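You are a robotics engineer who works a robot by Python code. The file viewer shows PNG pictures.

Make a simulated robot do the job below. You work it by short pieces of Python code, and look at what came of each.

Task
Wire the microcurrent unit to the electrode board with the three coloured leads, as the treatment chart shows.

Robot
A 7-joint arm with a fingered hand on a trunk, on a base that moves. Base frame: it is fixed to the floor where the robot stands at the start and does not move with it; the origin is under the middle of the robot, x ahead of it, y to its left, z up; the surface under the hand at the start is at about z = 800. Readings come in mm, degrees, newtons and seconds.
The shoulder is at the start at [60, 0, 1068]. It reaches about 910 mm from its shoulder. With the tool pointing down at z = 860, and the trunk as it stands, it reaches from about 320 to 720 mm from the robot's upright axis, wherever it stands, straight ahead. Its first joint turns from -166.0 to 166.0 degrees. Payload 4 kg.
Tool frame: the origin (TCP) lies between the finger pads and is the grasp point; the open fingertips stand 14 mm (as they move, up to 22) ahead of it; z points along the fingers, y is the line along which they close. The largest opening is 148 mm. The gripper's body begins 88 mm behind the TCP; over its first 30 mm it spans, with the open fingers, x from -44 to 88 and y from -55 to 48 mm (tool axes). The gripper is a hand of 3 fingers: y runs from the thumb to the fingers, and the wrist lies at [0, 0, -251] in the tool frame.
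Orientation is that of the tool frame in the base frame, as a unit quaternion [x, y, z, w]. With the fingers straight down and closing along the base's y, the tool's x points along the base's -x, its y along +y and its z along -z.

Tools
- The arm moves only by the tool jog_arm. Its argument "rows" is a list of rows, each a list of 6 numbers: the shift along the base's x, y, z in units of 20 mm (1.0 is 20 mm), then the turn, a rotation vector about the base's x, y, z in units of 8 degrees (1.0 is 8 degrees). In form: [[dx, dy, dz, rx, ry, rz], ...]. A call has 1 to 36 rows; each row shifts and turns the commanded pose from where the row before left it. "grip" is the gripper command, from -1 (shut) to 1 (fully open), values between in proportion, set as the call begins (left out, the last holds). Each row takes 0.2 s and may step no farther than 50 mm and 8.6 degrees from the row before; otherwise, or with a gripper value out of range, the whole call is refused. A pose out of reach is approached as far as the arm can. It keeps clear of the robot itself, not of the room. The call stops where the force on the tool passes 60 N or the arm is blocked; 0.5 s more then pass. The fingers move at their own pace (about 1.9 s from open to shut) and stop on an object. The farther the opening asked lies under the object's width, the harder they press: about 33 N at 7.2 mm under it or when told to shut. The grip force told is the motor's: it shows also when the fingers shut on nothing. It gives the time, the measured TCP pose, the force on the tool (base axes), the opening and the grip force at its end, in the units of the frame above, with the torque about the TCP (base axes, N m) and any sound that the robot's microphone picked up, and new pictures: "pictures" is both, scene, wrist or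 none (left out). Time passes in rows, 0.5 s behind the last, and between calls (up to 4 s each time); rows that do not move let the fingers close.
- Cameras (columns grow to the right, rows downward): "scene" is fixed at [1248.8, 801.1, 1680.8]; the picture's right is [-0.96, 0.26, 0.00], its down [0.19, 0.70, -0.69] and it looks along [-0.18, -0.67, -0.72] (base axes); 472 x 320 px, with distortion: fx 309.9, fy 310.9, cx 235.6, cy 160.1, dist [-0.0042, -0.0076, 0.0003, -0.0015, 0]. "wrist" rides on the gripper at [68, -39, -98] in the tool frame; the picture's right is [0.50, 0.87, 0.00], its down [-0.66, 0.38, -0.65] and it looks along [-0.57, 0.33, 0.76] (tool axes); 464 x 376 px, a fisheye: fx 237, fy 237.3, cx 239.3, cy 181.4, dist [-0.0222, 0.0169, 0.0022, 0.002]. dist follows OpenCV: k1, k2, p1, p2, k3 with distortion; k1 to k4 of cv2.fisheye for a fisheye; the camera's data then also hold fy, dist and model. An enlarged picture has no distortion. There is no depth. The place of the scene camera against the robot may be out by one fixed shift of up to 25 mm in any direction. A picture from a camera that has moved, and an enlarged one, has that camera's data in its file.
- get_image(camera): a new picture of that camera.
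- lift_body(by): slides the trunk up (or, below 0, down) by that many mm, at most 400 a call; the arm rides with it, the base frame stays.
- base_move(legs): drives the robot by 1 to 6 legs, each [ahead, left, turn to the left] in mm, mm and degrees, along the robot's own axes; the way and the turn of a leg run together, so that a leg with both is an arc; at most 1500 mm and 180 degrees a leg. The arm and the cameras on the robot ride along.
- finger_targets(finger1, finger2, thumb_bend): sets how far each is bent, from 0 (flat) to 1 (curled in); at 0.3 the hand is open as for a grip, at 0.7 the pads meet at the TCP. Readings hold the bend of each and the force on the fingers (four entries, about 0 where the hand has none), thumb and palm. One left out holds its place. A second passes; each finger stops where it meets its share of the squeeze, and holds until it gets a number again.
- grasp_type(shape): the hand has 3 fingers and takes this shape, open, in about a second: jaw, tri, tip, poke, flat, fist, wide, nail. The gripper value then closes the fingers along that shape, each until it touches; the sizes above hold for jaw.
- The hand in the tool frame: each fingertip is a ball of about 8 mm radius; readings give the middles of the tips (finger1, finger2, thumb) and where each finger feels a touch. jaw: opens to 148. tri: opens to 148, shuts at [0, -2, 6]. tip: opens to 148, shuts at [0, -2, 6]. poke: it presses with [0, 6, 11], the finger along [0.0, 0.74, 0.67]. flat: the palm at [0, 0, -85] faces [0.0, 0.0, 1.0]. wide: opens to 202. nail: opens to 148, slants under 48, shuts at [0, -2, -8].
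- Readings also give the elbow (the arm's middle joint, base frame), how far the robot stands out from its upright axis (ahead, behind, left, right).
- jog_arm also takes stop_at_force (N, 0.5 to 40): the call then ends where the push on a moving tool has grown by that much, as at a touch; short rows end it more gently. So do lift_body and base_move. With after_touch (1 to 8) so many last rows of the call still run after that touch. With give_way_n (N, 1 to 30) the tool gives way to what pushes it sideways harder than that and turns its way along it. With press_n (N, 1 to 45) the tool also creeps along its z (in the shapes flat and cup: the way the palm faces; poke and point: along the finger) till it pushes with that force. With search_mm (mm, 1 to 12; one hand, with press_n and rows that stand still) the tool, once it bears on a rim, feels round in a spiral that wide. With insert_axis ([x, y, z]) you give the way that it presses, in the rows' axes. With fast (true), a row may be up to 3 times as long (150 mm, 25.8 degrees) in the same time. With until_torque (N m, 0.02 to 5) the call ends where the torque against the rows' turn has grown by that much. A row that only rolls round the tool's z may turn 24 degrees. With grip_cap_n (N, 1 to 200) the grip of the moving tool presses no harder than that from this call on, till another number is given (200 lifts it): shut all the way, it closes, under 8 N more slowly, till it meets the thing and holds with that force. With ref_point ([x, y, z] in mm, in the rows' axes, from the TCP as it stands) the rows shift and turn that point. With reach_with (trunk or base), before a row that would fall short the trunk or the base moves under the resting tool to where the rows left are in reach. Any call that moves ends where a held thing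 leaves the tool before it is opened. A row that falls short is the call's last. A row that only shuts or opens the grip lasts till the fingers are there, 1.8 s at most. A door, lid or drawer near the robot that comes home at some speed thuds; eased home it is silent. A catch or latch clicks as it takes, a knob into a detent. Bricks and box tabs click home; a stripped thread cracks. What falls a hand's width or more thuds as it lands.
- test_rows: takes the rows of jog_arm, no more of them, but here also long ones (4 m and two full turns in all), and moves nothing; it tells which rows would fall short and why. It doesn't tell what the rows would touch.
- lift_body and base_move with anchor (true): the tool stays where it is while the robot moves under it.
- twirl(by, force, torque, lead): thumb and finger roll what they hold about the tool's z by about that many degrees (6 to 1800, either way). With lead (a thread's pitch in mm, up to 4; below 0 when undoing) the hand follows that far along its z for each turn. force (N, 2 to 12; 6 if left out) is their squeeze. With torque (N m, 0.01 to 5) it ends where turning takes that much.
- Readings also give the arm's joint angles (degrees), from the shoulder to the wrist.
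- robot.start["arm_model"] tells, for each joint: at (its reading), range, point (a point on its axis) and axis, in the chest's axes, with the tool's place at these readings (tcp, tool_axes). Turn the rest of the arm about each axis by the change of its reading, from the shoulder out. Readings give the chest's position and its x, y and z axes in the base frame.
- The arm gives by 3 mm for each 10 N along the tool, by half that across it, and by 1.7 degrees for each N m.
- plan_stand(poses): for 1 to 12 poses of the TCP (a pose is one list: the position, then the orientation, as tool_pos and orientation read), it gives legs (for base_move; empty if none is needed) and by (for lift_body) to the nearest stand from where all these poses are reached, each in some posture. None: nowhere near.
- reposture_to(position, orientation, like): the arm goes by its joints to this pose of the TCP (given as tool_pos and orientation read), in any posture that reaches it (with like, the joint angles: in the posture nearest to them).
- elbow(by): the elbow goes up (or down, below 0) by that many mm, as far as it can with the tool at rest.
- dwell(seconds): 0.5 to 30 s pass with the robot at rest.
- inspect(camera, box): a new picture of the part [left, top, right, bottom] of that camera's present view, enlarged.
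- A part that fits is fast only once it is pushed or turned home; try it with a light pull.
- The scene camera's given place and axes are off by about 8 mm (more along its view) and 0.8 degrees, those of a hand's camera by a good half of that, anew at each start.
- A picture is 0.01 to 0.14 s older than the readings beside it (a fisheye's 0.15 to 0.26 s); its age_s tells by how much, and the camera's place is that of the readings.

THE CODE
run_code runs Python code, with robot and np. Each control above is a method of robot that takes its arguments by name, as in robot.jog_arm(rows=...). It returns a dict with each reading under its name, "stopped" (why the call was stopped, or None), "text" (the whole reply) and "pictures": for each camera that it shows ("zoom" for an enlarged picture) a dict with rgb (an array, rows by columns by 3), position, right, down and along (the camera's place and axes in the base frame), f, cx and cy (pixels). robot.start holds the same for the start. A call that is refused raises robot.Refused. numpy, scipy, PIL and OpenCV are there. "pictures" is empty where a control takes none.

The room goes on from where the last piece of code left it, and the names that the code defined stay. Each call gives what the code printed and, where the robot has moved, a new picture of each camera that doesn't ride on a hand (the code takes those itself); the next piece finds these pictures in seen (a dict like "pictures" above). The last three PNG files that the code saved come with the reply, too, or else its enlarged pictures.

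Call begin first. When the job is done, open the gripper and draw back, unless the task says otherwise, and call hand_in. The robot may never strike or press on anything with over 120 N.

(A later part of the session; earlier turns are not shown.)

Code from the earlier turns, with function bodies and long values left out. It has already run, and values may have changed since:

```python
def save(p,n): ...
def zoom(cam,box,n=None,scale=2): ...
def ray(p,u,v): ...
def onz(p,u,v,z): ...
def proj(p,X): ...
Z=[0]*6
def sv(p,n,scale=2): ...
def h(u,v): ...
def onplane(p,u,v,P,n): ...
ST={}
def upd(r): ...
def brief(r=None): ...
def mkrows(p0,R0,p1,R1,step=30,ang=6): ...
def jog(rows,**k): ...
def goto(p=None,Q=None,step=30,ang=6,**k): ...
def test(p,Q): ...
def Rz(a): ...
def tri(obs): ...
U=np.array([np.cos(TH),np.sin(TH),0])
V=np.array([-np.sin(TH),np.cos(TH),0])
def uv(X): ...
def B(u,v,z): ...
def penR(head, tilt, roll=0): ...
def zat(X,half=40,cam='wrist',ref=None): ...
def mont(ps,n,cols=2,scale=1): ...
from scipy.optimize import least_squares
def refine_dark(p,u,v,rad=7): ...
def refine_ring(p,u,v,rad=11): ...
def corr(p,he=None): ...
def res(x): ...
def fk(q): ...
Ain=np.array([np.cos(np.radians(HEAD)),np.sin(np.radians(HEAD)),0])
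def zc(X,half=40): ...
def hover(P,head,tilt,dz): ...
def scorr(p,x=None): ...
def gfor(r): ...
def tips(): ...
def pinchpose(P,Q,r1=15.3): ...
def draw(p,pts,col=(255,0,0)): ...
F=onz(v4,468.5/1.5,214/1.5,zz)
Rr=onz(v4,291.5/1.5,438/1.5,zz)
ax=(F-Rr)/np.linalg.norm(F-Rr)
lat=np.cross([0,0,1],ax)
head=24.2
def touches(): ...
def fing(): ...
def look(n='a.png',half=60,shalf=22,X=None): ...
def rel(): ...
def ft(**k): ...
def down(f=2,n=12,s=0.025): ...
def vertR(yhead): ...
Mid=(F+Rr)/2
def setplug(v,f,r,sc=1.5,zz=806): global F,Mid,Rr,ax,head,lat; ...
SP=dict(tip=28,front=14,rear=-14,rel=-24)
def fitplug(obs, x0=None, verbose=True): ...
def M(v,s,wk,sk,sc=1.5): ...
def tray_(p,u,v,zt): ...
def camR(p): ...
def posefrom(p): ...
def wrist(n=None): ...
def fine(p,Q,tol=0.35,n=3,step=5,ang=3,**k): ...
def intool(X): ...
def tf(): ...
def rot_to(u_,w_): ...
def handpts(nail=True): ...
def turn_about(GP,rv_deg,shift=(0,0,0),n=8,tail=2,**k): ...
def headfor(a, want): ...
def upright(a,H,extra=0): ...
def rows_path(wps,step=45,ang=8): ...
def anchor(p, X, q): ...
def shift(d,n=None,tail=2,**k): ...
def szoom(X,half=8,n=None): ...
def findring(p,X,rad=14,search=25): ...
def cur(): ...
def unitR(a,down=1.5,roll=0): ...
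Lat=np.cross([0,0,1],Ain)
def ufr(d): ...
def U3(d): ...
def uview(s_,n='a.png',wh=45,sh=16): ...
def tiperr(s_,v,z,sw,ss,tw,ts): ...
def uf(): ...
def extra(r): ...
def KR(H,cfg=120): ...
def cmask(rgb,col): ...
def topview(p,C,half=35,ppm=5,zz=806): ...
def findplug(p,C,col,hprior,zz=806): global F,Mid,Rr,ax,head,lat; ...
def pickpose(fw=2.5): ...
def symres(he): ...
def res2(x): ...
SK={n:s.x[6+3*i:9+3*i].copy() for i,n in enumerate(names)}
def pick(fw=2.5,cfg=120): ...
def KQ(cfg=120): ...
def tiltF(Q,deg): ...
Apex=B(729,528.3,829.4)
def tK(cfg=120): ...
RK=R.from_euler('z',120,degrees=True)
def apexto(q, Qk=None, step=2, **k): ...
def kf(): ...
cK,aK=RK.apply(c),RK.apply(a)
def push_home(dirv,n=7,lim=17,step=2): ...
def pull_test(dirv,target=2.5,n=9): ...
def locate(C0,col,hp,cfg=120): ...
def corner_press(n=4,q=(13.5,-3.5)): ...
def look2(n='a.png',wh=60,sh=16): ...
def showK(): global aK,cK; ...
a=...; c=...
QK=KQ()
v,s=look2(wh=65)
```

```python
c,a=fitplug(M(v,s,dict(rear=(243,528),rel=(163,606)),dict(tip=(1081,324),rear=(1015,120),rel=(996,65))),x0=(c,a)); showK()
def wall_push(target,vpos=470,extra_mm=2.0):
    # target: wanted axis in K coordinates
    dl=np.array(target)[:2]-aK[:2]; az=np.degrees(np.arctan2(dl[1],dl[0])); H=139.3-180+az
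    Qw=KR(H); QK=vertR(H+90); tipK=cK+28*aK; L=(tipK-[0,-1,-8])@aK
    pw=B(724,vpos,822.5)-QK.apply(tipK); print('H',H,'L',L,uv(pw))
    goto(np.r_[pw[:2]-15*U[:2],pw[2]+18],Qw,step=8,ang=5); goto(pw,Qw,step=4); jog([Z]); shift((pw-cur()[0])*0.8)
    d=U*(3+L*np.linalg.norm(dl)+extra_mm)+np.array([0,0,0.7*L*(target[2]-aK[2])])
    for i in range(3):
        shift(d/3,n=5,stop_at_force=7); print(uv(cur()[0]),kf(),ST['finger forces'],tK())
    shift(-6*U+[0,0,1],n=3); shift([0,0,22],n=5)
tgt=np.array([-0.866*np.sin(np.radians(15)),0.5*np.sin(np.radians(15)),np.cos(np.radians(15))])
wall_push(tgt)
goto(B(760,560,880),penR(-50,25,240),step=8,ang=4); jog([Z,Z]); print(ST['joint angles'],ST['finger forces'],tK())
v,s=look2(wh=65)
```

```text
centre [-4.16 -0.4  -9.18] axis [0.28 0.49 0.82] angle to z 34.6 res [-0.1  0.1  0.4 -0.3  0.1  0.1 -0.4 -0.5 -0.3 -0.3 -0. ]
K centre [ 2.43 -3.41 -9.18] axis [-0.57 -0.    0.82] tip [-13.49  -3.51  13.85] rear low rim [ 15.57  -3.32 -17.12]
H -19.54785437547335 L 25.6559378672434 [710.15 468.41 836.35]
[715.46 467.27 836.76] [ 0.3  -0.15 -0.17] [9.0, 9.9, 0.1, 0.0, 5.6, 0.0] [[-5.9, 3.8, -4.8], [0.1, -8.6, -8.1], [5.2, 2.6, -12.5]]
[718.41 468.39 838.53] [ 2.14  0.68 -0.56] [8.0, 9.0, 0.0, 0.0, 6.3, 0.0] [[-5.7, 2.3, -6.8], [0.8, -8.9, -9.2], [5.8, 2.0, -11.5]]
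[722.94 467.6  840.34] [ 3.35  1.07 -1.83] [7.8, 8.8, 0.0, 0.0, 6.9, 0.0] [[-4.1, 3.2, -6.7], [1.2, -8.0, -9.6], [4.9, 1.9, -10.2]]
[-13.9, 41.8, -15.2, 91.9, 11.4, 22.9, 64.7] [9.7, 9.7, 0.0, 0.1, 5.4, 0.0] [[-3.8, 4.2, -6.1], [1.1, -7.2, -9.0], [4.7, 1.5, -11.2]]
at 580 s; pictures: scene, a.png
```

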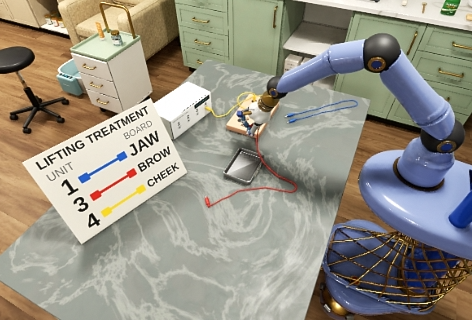

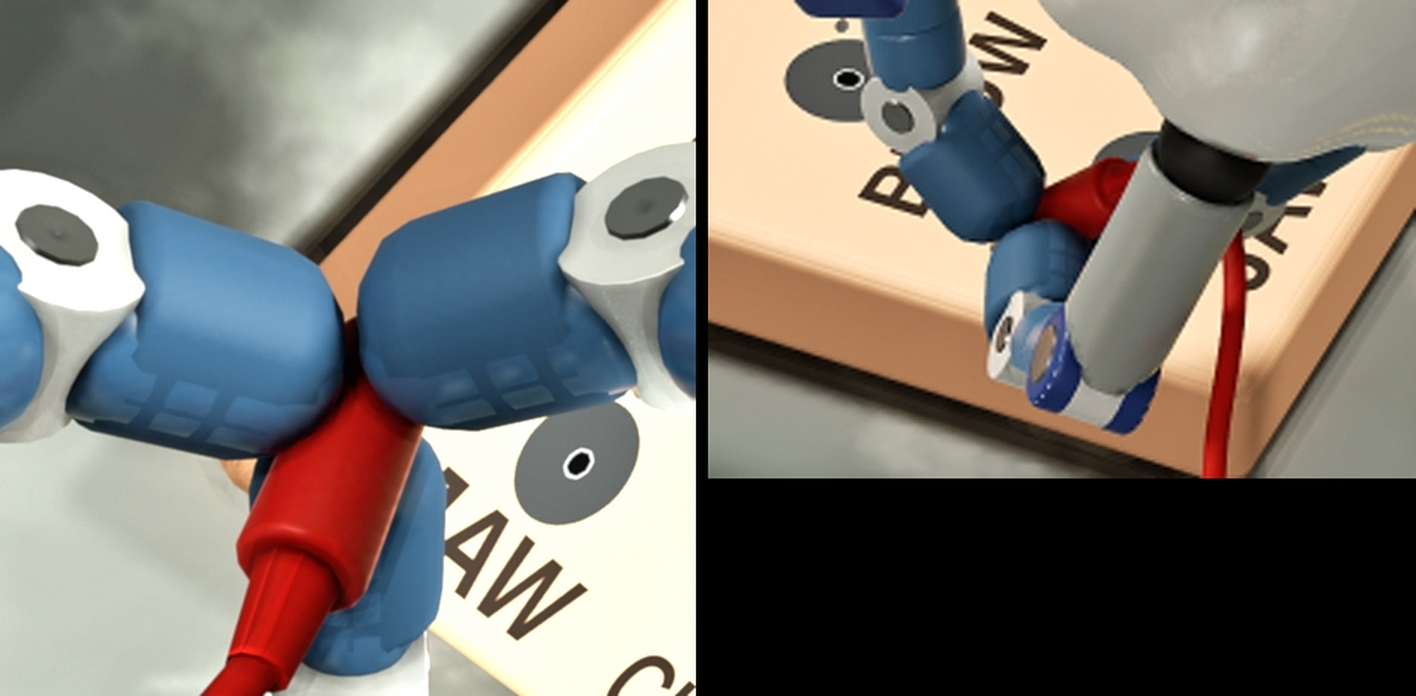

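```python
a=np.array([0.23,0.18,0.956]); a/=np.linalg.norm(a); c=np.array([-1.5,-0.5,-10.]); tipT=c+28*a
Qu=unitR(a,0); pu=SK['s3']-30*Ain-Qu.apply(tipT); print(uv(pu),uv(pu+Qu.apply([0,0,-251])),Qu.apply([0,0,1]))
print(robot.test_rows(rows=rows_path([(pu+[0,0,40]-40*Ain,Qu),(pu,Qu),(pu+50*Ain,Qu)]))['text'])
goto(pu+[0,0,45]-50*Ain,Qu,step=8,ang=4); goto(pu,Qu,step=4,stop_at_force=5); jog([Z,Z]); print(ST['joint angles'],uf(),ST['finger forces'])
v=zc(SK['s3']-35*Ain,80); s=szoom(SK['s3']-35*Ain,20); mont([v,s],'a.png',scale=1.5)
```

```text
[964.12 546.67 845.53] [727.25 586.87 918.19] [ 0.61 -0.74 -0.29]
every row is in reach
fingertips at the last pose, as now bent (base frame): [[1116.0, -248.0, 859.0], [1102.0, -252.0, 842.0], [1118.0, -239.0, 844.0]]
[-16.7, 76.7, -25.0, 62.3, 25.0, -25.7, 67.0] [-0.03  0.24  0.07] [10.3, 10.5, 0.0, 0.1, 6.2, 0.0]
at 589 s; pictures: scene, a.png
```

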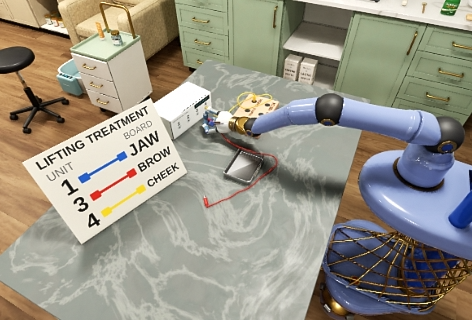

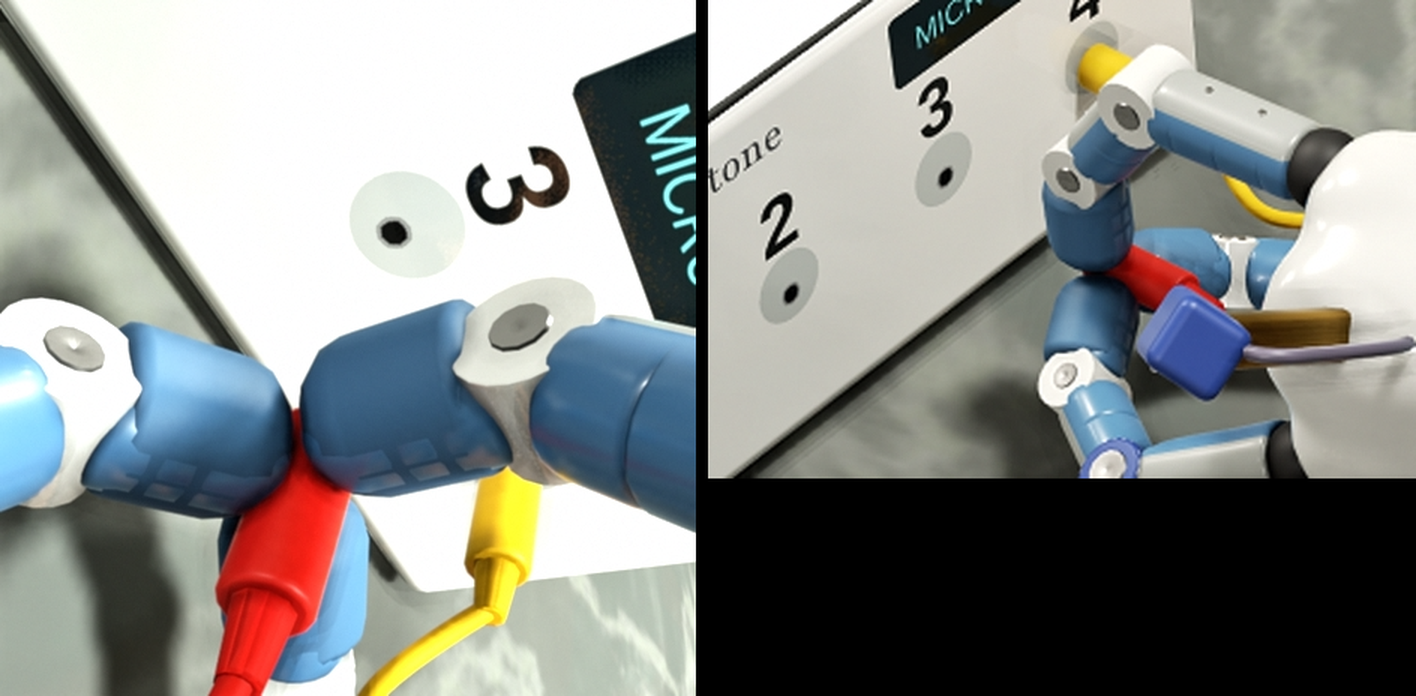

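```python
va,e2=anchor(v,SK['s3'],(394/1.5,233/1.5)); za,e=anchor(s,SK['s3'],((945-708)/1.5,177/1.5)); print(e,e2)
z2=szoom(cur()[0]-15*Ain,10); v2=zc(cur()[0]+cur()[1].apply([0,0,-15]),60)
t,Q=cur()
pts=[t+Q.apply(c+k*a) for k in (28,14,-14,-24)]
mont([draw(v2,pts,(0,255,0)),draw(z2,pts,(0,255,0))],'a.png',scale=1.5); print(tK(),ST['touch'])
```

```text
[ 0.74 -0.1   0.02] [0.71 0.12 0.04]
[[-4.1, 2.7, -5.7], [0.9, -7.2, -8.6], [6.1, 1.4, -10.6]] [[4.4, 2.2, -5.7], [-6.7, 2.8, -8.6], [-1.8, -6.0, -10.6]]
at 589 s; pictures: a.png
```

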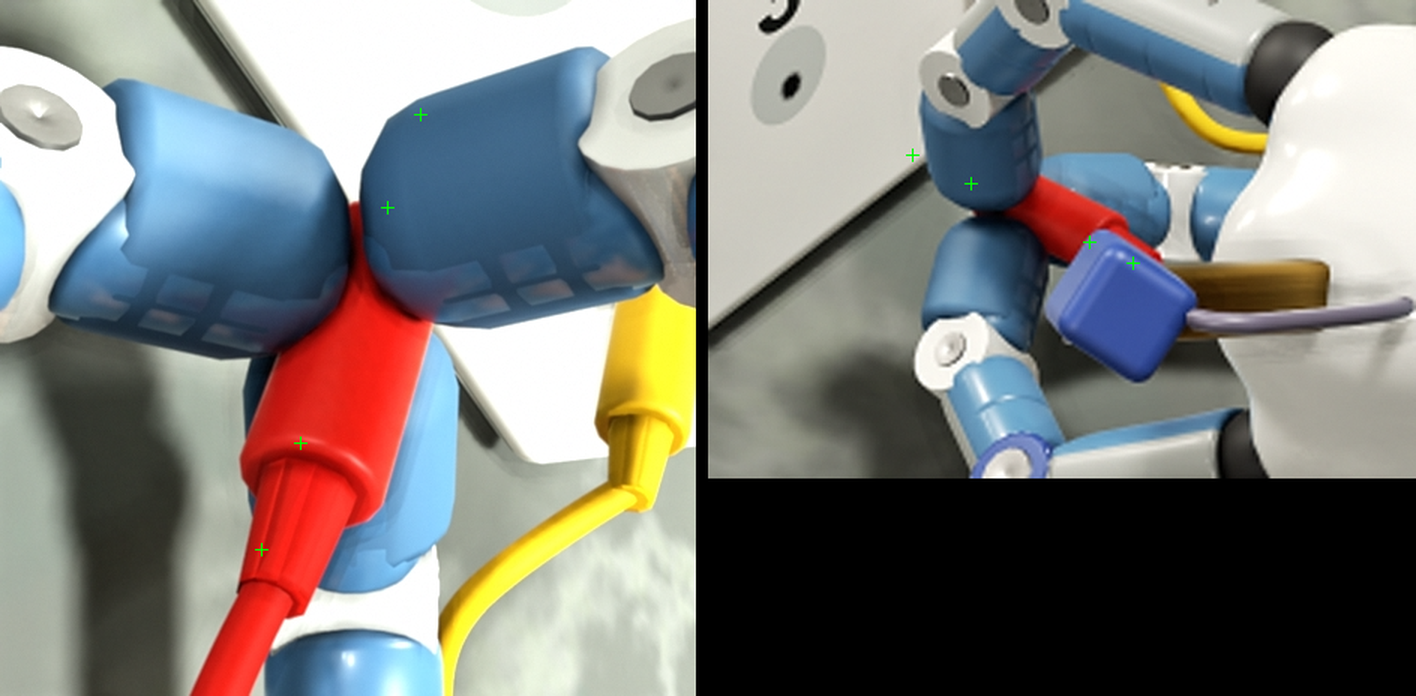

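```python
c,a=fitplug(M(v2,z2,dict(rear=(312,482),rel=(272,598)),dict(rear=(1110,240))),x0=(c,a)); tipT=c+28*a; print(tipT)
goto(cur()[0]+U3([-50,0,45]),None,step=8)
Qs=upright(a,-45); spot=B(665,490,799.4)
ps=spot+[0,0,11]-Qs.apply(tipT)
goto(B(760,520,890),penR(-50,25,240),step=8,ang=4)
goto(ps+[0,0,40],Qs,step=8,ang=4); goto(ps,Qs,step=4,stop_at_force=3); jog([Z,Z]); print(ST['mean force'],ST['grip_width'],ST['joint angles'])
va=zc(cur()[0],65); sa=szoom(cur()[0]+[0,5,0],14)
jog([Z]*5,grip=13.5/74-1); fing()
vb=zc(cur()[0],65); sb=szoom(cur()[0]+[0,5,0],14); mont([va,sa,vb,sb],'a.png',scale=1.2)
```

```text
centre [ -0.19  -0.08 -14.69] axis [0.25 0.17 0.95] angle to z 17.6 res [-0.1  0.1  0.  -0.  -0.3 -0.1  0. ]
[ 6.87  4.57 12.  ]
[0.14, -0.05, -0.13] 7.8 [3.5, 58.4, -4.9, 65.8, 3.7, 73.6, 52.6]
bend [0.71, 0.71, 0.6] ff [0.2, 0.3, 0.0, 0.0, 0.2, 0.0] tips [[13.2, 6.9, -8.4], [-13.4, 6.7, -7.6], [-0.1, -14.5, -7.7]] touch None gf 0.1
at 604 s; pictures: scene, a.png
```

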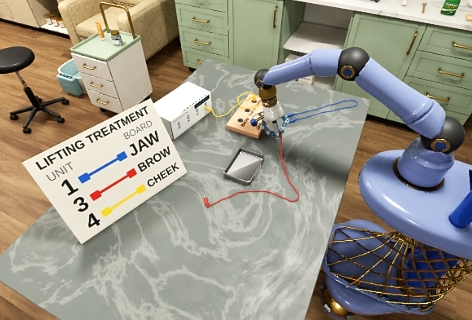

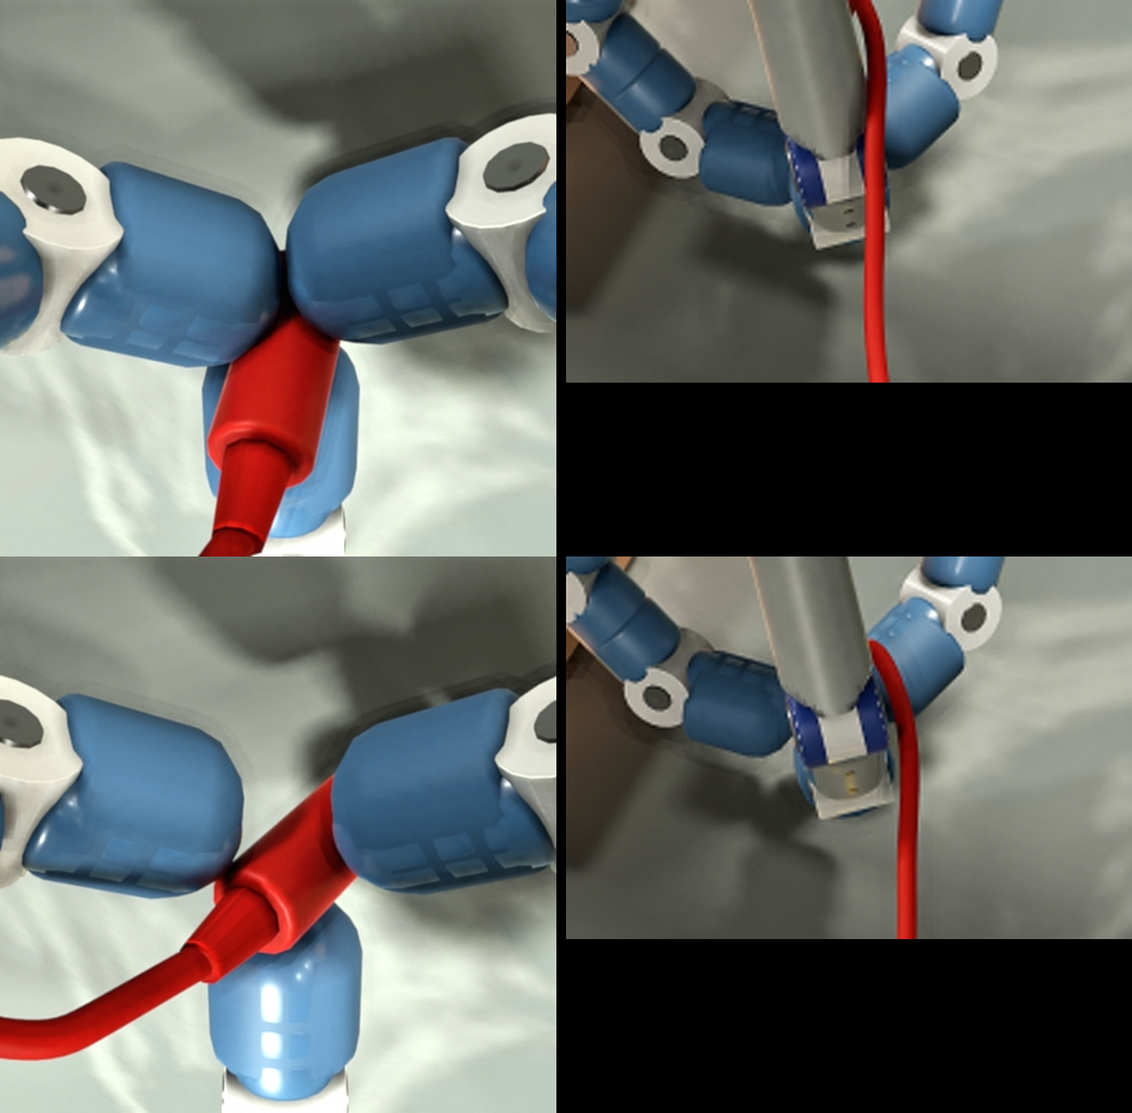

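```python
t,Q=cur()
def rs(x):
    aa=x[3:]/np.linalg.norm(x[3:]); out=[]
    for k,q in (('rear',(252/1.2,(911-557)/1.2)),('rel',(204/1.2,(962-557)/1.2))):
        out+=list((proj(vb,t+Q.apply(x[:3]+SP[k]*aa))-q)/4)
    X=t+Q.apply(x[:3]+27*aa); out.append(X[2]-801)
    for tp in ST['fingertips']:
        d=np.array(tp)-x[:3]; out.append((np.linalg.norm(d-(d@aa)*aa)-12.3)*0.5)
    return np.r_[out,np.linalg.norm(x[3:])-1]
so_=least_squares(rs,np.r_[3,2,-3,0.5,0.4,0.75]); c=so_.x[:3]; a=so_.x[3:]/np.linalg.norm(so_.x[3:]); print(c,a,np.degrees(np.arccos(a[2])),so_.fun.round(1),Q.apply(a))
print([round((np.array(tp)-c)@a,1) for tp in ST['fingertips']])
print([round(float((t+Q.apply(p))[2]-rad-799.4),0) for p,rad in handpts()])
```

```text
[ 4.98  4.15 -0.38] [0.67 0.4  0.63] 51.04481184716098 [ 0.9 -1.  -1.1  0.9 -0.3 -0.3 -0.1  0.7  0. ] [ 0.42 -0.36 -0.83]
[np.float64(1.5), np.float64(-15.8), np.float64(-15.4)]
[20.0, 12.0, 34.0, 86.0, 26.0, 29.0, 58.0, 102.0, 26.0, 30.0, 60.0, 104.0]
at 604 s; pictures: none, as the robot has not moved
```

```python
aw=Q.apply(a); rv=np.degrees(rot_to(Q.apply([0,0,1]),aw).as_rotvec()); rv*=32/np.linalg.norm(rv)
turn_about(np.array([-1.5,-0.5,-8.]),rv*0.5,shift=aw*6,n=8); print(ST['mean force'],ST['finger forces'])
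va=zc(cur()[0],65)
turn_about(np.array([-1.,-0.5,-8.]),rv*0.5,shift=aw*1,n=8); print(ST['mean force'],ST['finger forces'])
vb=zc(cur()[0],65); sb=szoom(cur()[0]+[0,5,0],14); mont([va,vb,sb],'a.png',cols=3)
```

```text
[-0.14, 0.02, 0.53] [0.2, 0.3, 0.1, 0.0, 0.2, 0.1]
[0.13, 0.16, -0.06] [0.1, 0.0, 0.1, 0.1, 0.1, 0.1]
at 608 s; pictures: scene, a.png
```

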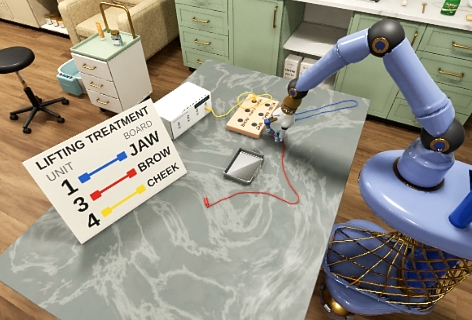

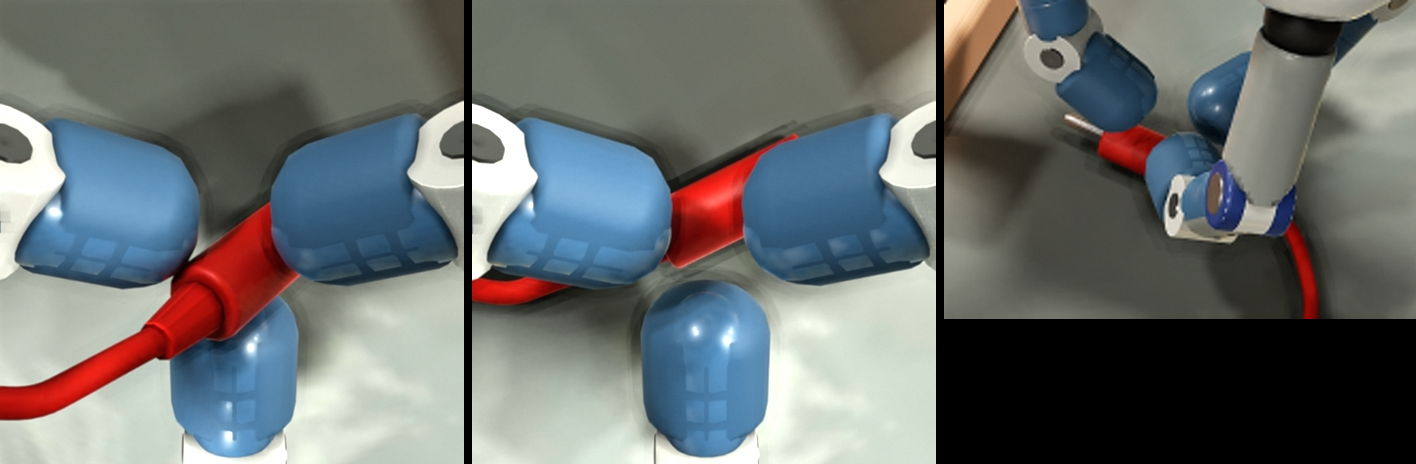

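```python
goto(cur()[0]+[0,0,45]-10*U,None,step=5)
C0=B(685,488,806)
l=np.array([-np.sin(np.radians(-41)),np.cos(np.radians(-41)),0])
goto(C0-25*l+[0,0,65],KR(-41),step=10,ang=6); jog([Z,Z])
v=zc(C0,70); im=findplug(v,C0,'red',-41); mont([im,v,zoom('scene',[190,100,330,215])],'a.png',cols=3)
```

```text
plug mid [825.9  -72.22 806.  ] [673.24 483.82 806.  ] head -50.1 extent 31.3 12.8 ext 0.1
at 613 s; pictures: scene, a.png
```

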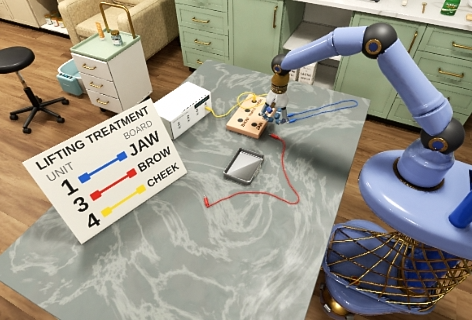

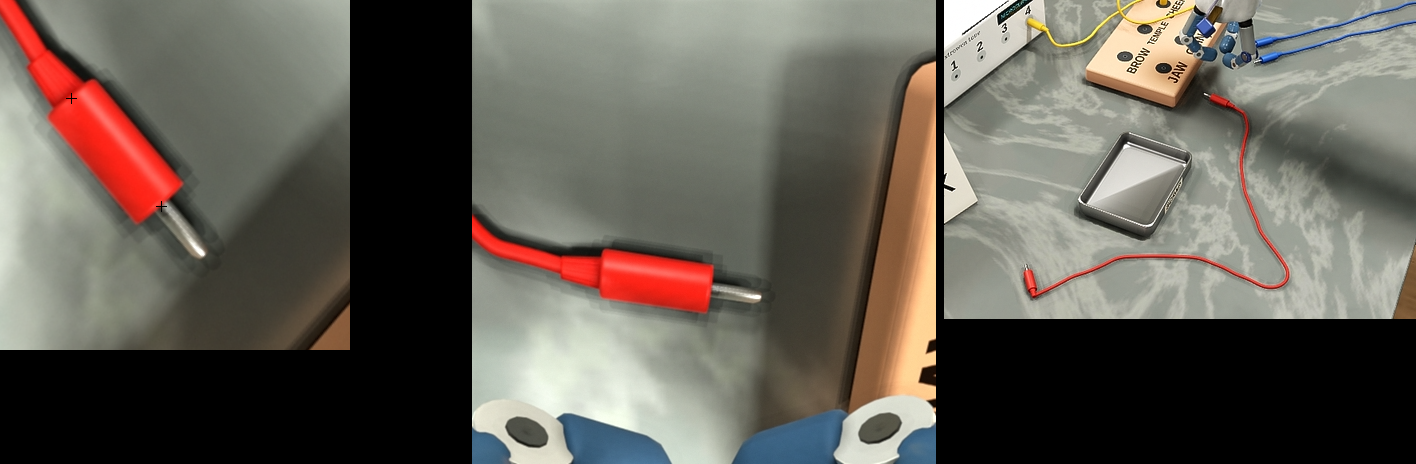

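```python
upd(robot.grasp_type(shape='jaw')); 
Qp=KR(head); p=Mid+5*lat-1*ax
goto(np.r_[p[:2],850],Qp,step=8,grip=gfor(22)); jog([Z]*4)
goto(np.r_[p[:2],820],Qp,step=4,stop_at_force=3); down(2.5,14,0.025); shift([0,0,0.8],n=1)
jog([Z]*6,grip=-1,grip_cap_n=3); print(ST['finger forces'],tK(),ST['tool_pos'])
turn_about(np.zeros(3),[0,0,-15],shift=-18*U,n=6); turn_about(np.zeros(3),[0,0,-55],shift=-4*U-10*V,n=12); print(ST['finger forces'],ST['joint angles'])
jog([Z]*3,grip=gfor(24)); C0=cur()[0].copy(); C0[2]=806; shift([0,0,50],n=8)
upd(robot.grasp_type(shape='nail')); jog([Z]*5,grip=gfor(24))
v,im=locate(C0,'red',-120); mont([im,draw(v,[F,Rr],(0,0,0))],'a.png',scale=1.3); rel(); print(ST['joint angles'])
```

```text
[1.2, 3.3, 0.0, 0.0, 1.9, 0.0] [[-12.2, 1.4, 7.1], [0.5, -9.7, 7.6], [10.8, -0.3, 8.1]] [830.8, -69.8, 816.6]
[2.2, 4.3, 0.0, 0.0, 2.3, 0.1] [-4.2, 46.7, -16.9, 91.7, 17.5, 44.5, 89.3]
plug mid [799.54 -57.63 806.  ] [643.74 477.69 806.  ] head -87.6 extent 31.5 12.8 ext 1.2
tip [[37.1, 17.8, 16.6], [16.9, -19.0, 16.5], [-3.9, 17.2, 16.1]]
touch [None, None, None]
[0.5, 45.5, -9.9, 92.8, 10.2, 42.3, 61.9]
at 641 s; pictures: scene, a.png
```

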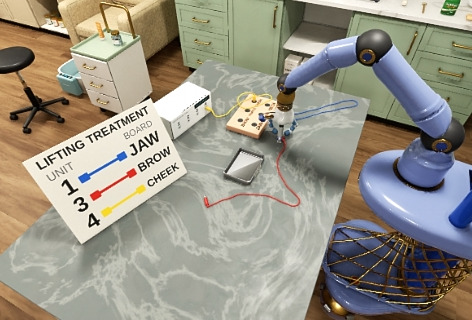

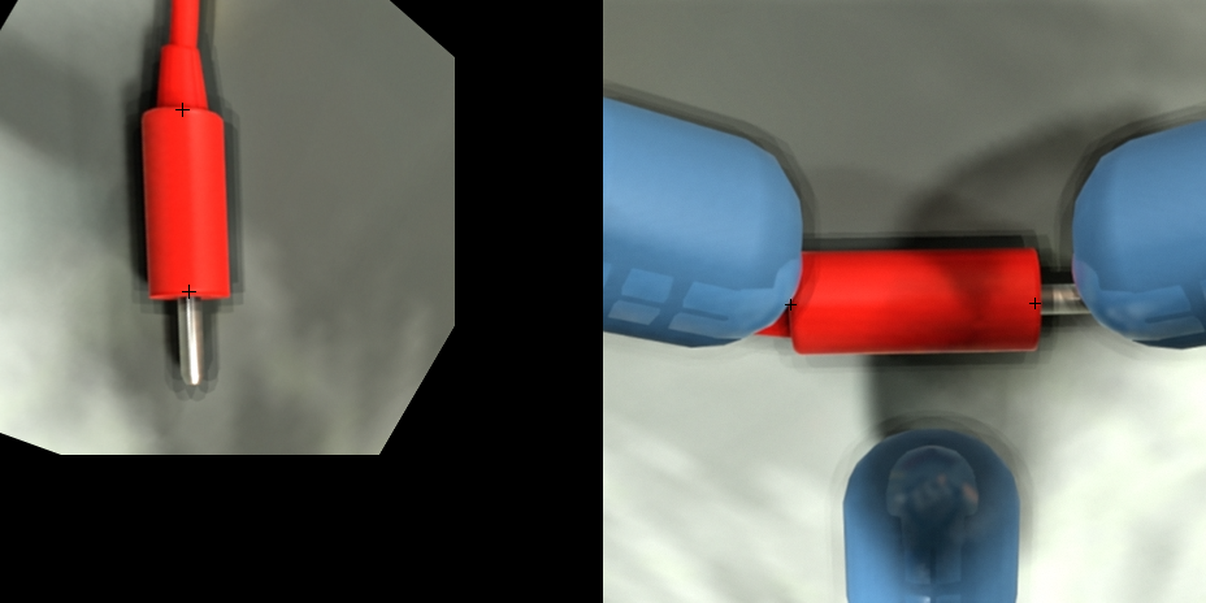

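```python
setplug(v,(1040-603,299),(792-603,303),sc=1.3)
pick(2.5)
def to_corner():
    Qc=KR(62); QK=vertR(62+90); pc=Apex-QK.apply([13.5,-3.5,0])
    goto(np.r_[pc[:2],858],Qc,step=6,ang=5); goto(np.r_[pc[:2],838],Qc,step=4); jog([Z,Z]); print(ST['finger forces'],tK(),ST['joint angles'])
goto(B(670,520,860),KR(-10),step=6,ang=5); to_corner()
va=zc(cur()[0],60)
corner_press(5); v,s=look2(); mont([va,v,s],'a.png',cols=3)
```

```text
plug [800.7  -72.25 806.  ] [799.18 -43.79 806.  ] head -86.94213216574327 len 28.498278134655283
tip [[28.7, 13.6, 1.6], [16.0, -9.7, 1.1], [4.5, 12.7, 2.0]]
touch [[26.3, 7.5, 1.7], [15.3, -7.1, -1.5], [5.4, 7.0, -0.2]]
[4.0, 6.5, 0.0, 0.1, 1.6, 0.0] [805.9, -60.4, 799.2]
bend [0.72, 0.71, 0.59] ff [3.2, 4.0, 0.0, 0.0, 1.3, 0.0] tips [[12.8, 6.1, -8.8], [-14.3, 8.9, -9.0], [-0.1, -14.9, -9.2]] touch [[7.2, 8.5, -7.8], [-8.5, 5.5, -7.3], [-5.1, -10.9, -8.5]] gf 3.7
goto err [0.75 0.38 2.4 ] 0.31
[3.0, 3.9, 0.1, 0.0, 1.4, 0.0] [[-10.2, 2.2, -7.5], [-0.5, -10.0, -7.5], [12.8, 1.0, -8.0]] [13.5, 55.1, 22.8, 71.6, -22.2, 57.5, -60.6]
[13.79 -4.48  3.06]
[12.51 -2.82  2.04] [-0.   -0.05 -0.22] [3.0, 4.0, 0.1, 0.0, 1.5, 0.0] [[-10.1, 2.6, -8.4], [0.8, -10.3, -8.1], [11.2, 1.3, -8.0]]
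[13.15 -2.38 -0.55] [-0.65  0.2  -2.43] [3.9, 5.0, 0.0, 0.0, 2.1, 0.1] [[-10.5, 1.9, -8.1], [0.2, -10.7, -8.2], [11.5, 1.0, -8.5]]
[12.32 -3.13 -4.37] [-0.58  0.18 -0.16] [2.7, 4.0, 0.0, 0.0, 3.1, 0.1] [[-8.2, 2.9, -2.9], [0.4, -9.5, -8.1], [10.7, 1.2, -9.6]]
[13.27 -2.82 -7.66] [-0.28 -0.43 -0.94] [2.4, 4.4, 0.0, 0.0, 2.7, 0.1] [[-7.4, 2.6, -4.7], [1.5, -9.0, -7.8], [9.8, 1.6, -11.3]]
[ 13.38  -3.87 -10.86] [-0.72 -0.37 -2.21] [3.2, 5.4, 0.1, 0.0, 2.8, 0.1] [[-7.0, 2.3, -4.8], [0.8, -8.3, -8.3], [8.0, 2.1, -10.7]]
at 666 s; pictures: scene, a.png
```

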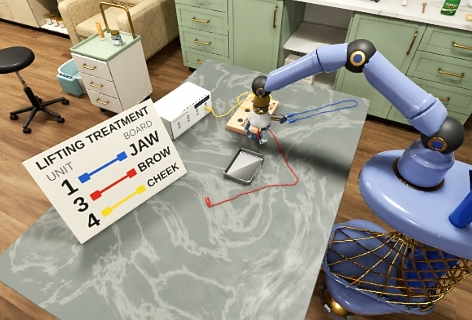

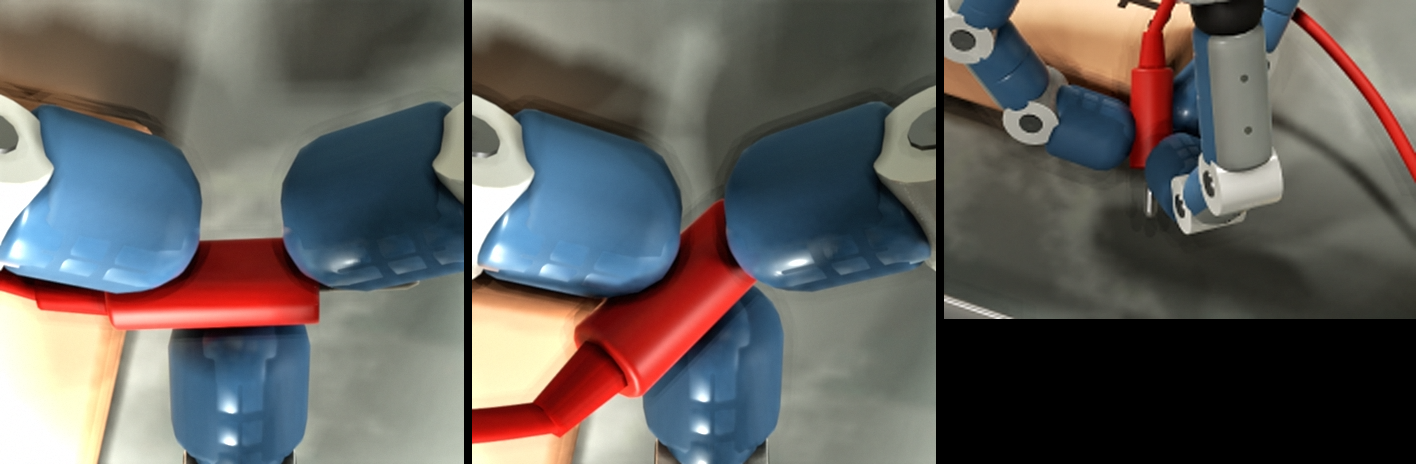

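```python
c,a=fitplug([(v,'rear',(134,362)),(v,'rel',(76,418)),(s,'tip',(206,218)),(s,'rear',(208,72)),(s,'rel',(211,35))],x0=([-4,0,-9],[0.3,0.6,0.7])); showK()
def off_corner():
    QK=KQ(); shift(QK.apply([-4,1,-3]),n=3); shift(QK.apply([-8,3,-30]),n=8)
def wall_push(target,vpos=470,extra_mm=2.5,rise=9):
    dl=np.array(target)[:2]-aK[:2]; az=np.degrees(np.arctan2(dl[1],dl[0])); H=139.3-180+az
    Qw=KR(H); QK=vertR(H+90); tipK=cK+28*aK; L=(tipK-[0,-1,-8])@aK
    pw=B(724,vpos,822.5)-QK.apply(tipK); pw[2]=833; print('H',H,'L',L,uv(pw),'tip z',(pw+QK.apply(tipK))[2])
    goto(np.r_[pw[:2]-15*U[:2],pw[2]+18],Qw,step=8,ang=5); goto(pw,Qw,step=4); jog([Z]); shift((pw-cur()[0])*0.8)
    shift(3*U,stop_at_force=5)
    d=U*(L*np.linalg.norm(dl)+extra_mm)+np.array([0,0,rise])
    for i in range(3):
        shift(d/3,n=5,stop_at_force=7); print(uv(cur()[0]),kf(),ST['finger forces'],tK())
    shift(-6*U+[0,0,1],n=3); shift([0,0,22],n=5)
def lean(deg,az): return np.array([np.cos(np.radians(az))*np.sin(np.radians(deg)),np.sin(np.radians(az))*np.sin(np.radians(deg)),np.cos(np.radians(deg))])
off_corner(); wall_push(lean(9,170),rise=11)
jog([Z]*4,grip=-1,grip_cap_n=10)
goto(B(770,490,875),KR(50),step=6,ang=5); goto(B(780,490,875),KR(110),step=6,ang=5); jog([Z,Z]); print(ST['finger forces'],tK(),ST['joint angles'])
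v,s=look2(wh=65)
```

```text
centre [-6.65 -1.17 -6.96] axis [0.43 0.49 0.76] angle to z 40.6 res [-0.   0.   0.2 -0.3  0.   0.   0.  -0.5 -0.3 -0.4 -0. ]
K centre [ 4.33 -5.17 -6.96] axis [-0.64  0.12  0.76] tip [-13.58  -1.77  14.29] rear low rim [ 17.99  -7.76 -13.49]
H -51.69473044402167 L 25.50858124301505 [711.01 474.33 833.  ] tip z 818.7103413120105
goto err [-1.45  2.17 -0.08] 0.55
[719.19 474.41 836.85] [-0.1  -0.24  0.09] [1.7, 3.7, 0.1, 0.0, 3.6, 0.0] [[-6.2, 1.6, -3.0], [1.1, -7.0, -7.8], [7.5, 2.2, -9.3]]
[724.61 475.24 840.83] [ 1.14 -0.67  0.29] [0.2, 3.0, 0.1, 0.0, 3.3, 0.1] [None, [0.7, -7.9, -7.4], [9.2, 1.9, -10.3]]
[730.33 475.34 844.7 ] [ 0.62 -0.2   0.44] [0.1, 2.5, 0.1, 0.0, 3.0, 0.0] [None, [1.4, -7.3, -7.3], [7.4, 3.2, -8.8]]
[6.0, 9.3, 0.0, 0.0, 9.6, 0.0] [[-3.1, 1.6, -4.8], [1.3, -7.7, -5.3], [5.9, 1.3, -9.0]] [14.5, 66.0, 26.9, 42.9, -25.2, 75.4, -116.5]
at 698 s; pictures: scene, a.png
```

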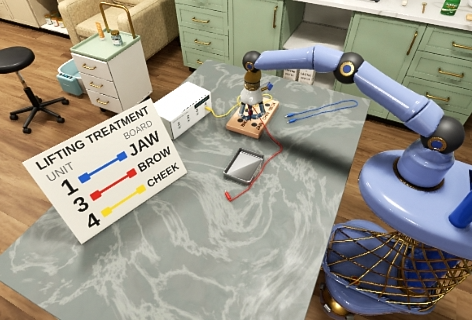

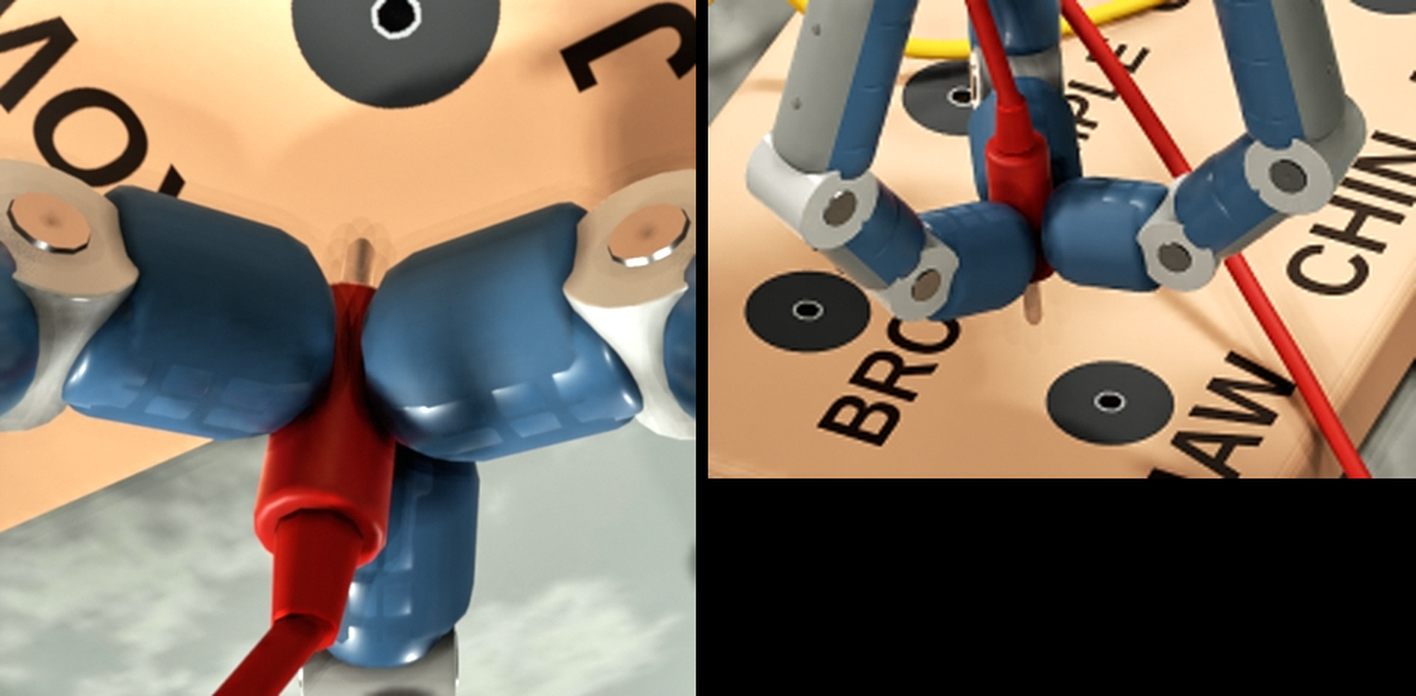

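```python
va,e2=anchor(v,SK['jaw'],(396/1.5,15/1.5)); za,e=anchor(s,SK['jaw'],((1109-708)/1.5,401/1.5)); print(e,e2)
c,a=fitplug(M(va,za,dict(tip=(359,242),rear=(320,520),rel=(305,632)),dict(tip=(1034,323),rear=(1016,150),rel=(1012,108))),x0=([0,0,-5],[0,0,1])); tipT=c+28*a; print(tipT)
goto(B(760,520,875),KR(40),step=6,ang=5); goto(B(760,560,880),penR(-50,25,240),step=8,ang=5); jog([Z])
zoom('scene',[170,100,330,215],'a.png')
```

```text
[-0.85  0.04  0.3 ] [-0.39  0.02 -0.15]
centre [-3.2  -0.41 -6.47] axis [0.1  0.05 0.99] angle to z 6.6 res [ 0.1 -0.3  0.1  0.7  0.3 -0.8 -0.3  0.1 -0.4 -0.4 -0.4 -0.6 -0. ]
[-0.27  0.86 21.34]
goto err [ 0.62  2.41 -1.2 ] 0.22
goto err [ 0.09 -3.16 -0.15] 0.19
at 708 s; pictures: scene, a.png
```

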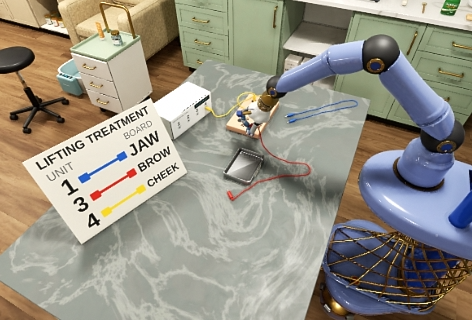

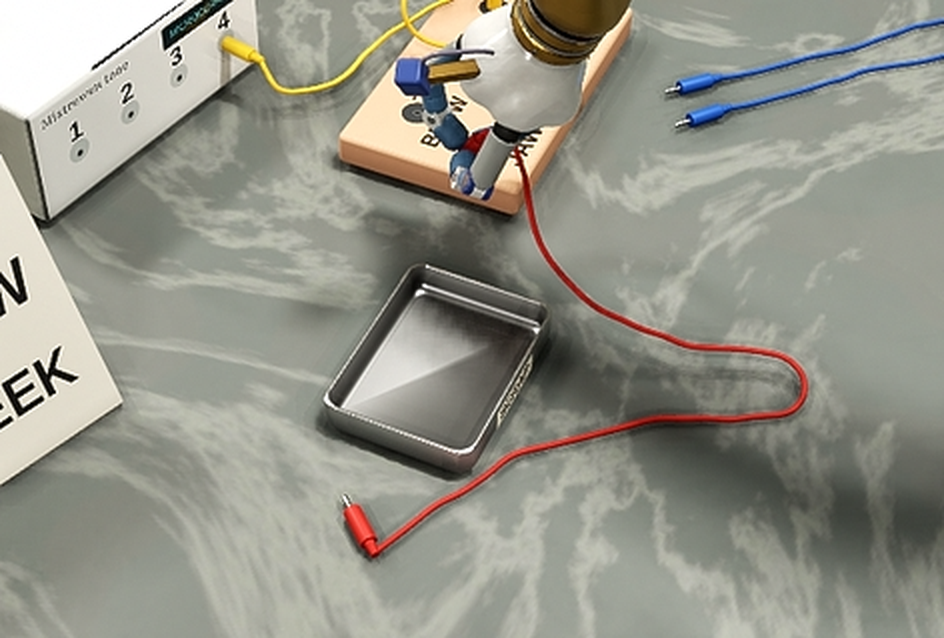

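```python
Qu=unitR(a,7); pu=SK['s3']-12*Ain-Qu.apply(tipT); print(uv(pu),uv(pu+Qu.apply([0,0,-251])),Qu.apply([0,0,1]))
goto(pu+[0,0,45]-60*Ain,Qu,step=8,ang=4); goto(pu+[0,0,4]-10*Ain,Qu,step=4,stop_at_force=5); goto(pu,Qu,step=2,stop_at_force=5); jog([Z,Z]); print(ST['joint angles'],uf(),ST['finger forces'])
v,z1=uview('s3',wh=60)
```

```text
[979.09 543.92 851.74] [741.07 597.83 910.42] [ 0.58 -0.78 -0.23]
[-19.1, 81.6, -31.8, 55.7, 37.6, -24.1, 63.0] [-0.13 -0.3  -0.23] [6.2, 9.8, 0.0, 0.0, 9.2, 0.0]
at 718 s; pictures: scene, a.png
```

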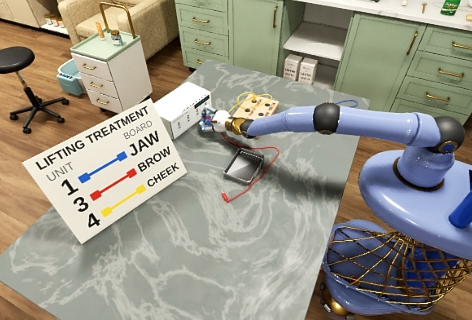

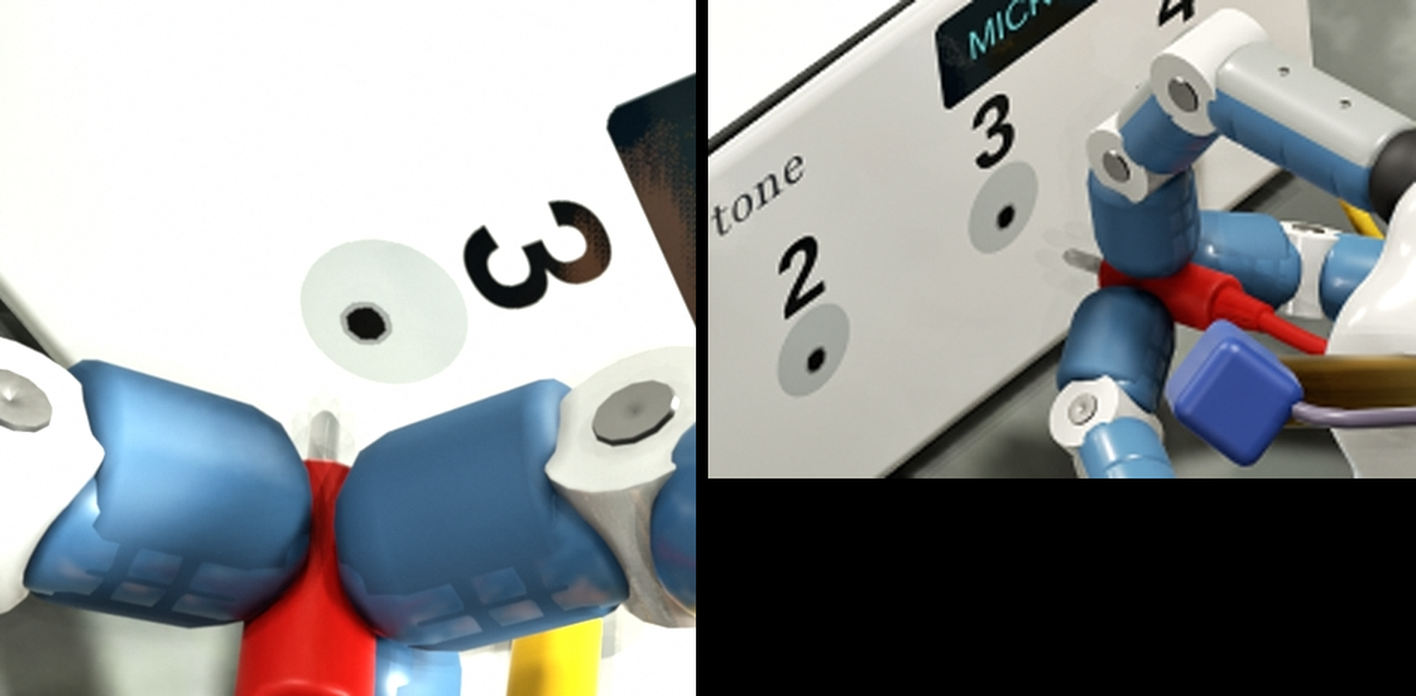

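```python
d,e=tiperr('s3',v,z1,(365,323),(1005,217),(325,414),(1066,255)); print(ufr(d),e)
va,_=anchor(v,SK['s3'],(365/1.5,323/1.5)); za,_=anchor(z1,SK['s3'],((1005-708)/1.5,217/1.5))
c,a=fitplug(M(va,za,dict(tip=(325,414),rear=(305,718)),dict(tip=(1066,255),rear=(1222,304),rel=(1264,318))),x0=(c,a)); print(ufr(cur()[1].apply(a)))
shift(-d-3.5*Ain,stop_at_force=5); print(uf(),ST['finger forces'])
v,z1=uview('s3')
```

```text
[-17.28   1.48  -0.49] [0.0, 0.0]
centre [ -0.1   -3.14 -11.62] axis [0.04 0.02 1.  ] angle to z 2.9 res [ 0.  -0.  -0.1  0.2  0.   0.  -0.  -0.1 -0.4 -0.3  0. ]
[ 0.98 -0.01 -0.19]
[0.04 0.2  0.2 ] [6.1, 9.8, 0.0, 0.0, 9.3, 0.0]
at 720 s; pictures: scene, a.png
```

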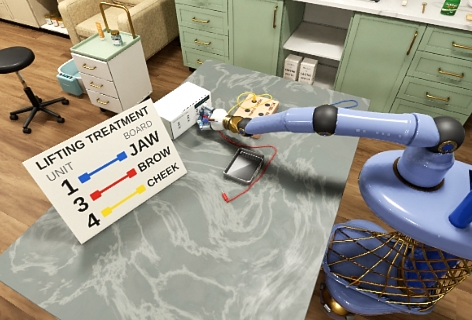

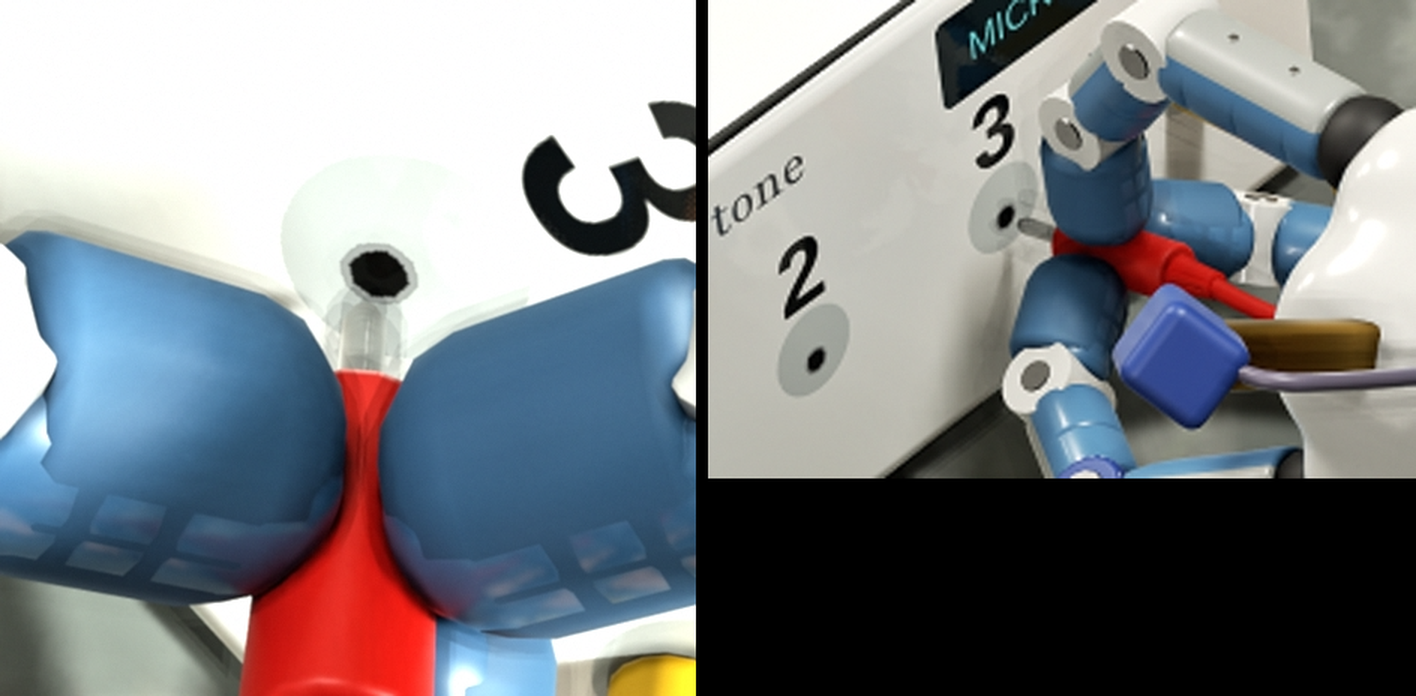

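```python
d,e=tiperr('s3',v,z1,(379,272),(1005,217),(363,303),(1020,226)); print(ufr(d),e)
tipT=c+28*a; dd=ufr(d)
turn_about(tipT,-3*Lat,shift=U3([0,-dd[1],-dd[2]]),n=3); print(uf(),ST['finger forces'])
for mv in ([-dd[0],0,0],[2.5,0,-0.3],[2,0,-1.0],[2,0,-1.0]):
    r=shift(U3(mv),n=3,stop_at_force=6); print(uf(),ST['finger forces'],ST.get('touch'))
    if r['stopped'] or uf()[0]<-6: break
v,z1=uview('s3')
```

```text
[-4.36  0.55  0.01] [0.1, 0.1]
[-0.1   0.15 -0.28] [6.2, 9.8, 0.1, 0.1, 9.4, 0.1]
[-1.77  0.66  0.51] [6.9, 9.6, 0.0, 0.0, 10.0, 0.1] [[2.3, 1.0, -4.9], [-7.5, 2.5, -7.0], [-0.9, -7.5, -8.0]]
[-3.02  1.28  0.92] [7.6, 9.5, 0.0, 0.1, 10.8, 0.0] [[2.2, 1.3, -4.3], [-7.1, 3.3, -7.5], [-1.0, -6.6, -7.1]]
[-4.93  1.35  2.82] [9.4, 9.5, 0.0, 0.1, 11.2, 0.1] [[3.0, 0.7, -4.2], [-7.6, 3.4, -7.7], [-0.6, -7.4, -6.6]]
[-3.55  1.7   2.57] [9.3, 9.3, 0.1, 0.0, 11.0, 0.0] [[3.1, 0.8, -4.3], [-7.2, 3.0, -7.5], [-0.9, -7.1, -8.0]]
at 726 s; pictures: scene, a.png
```

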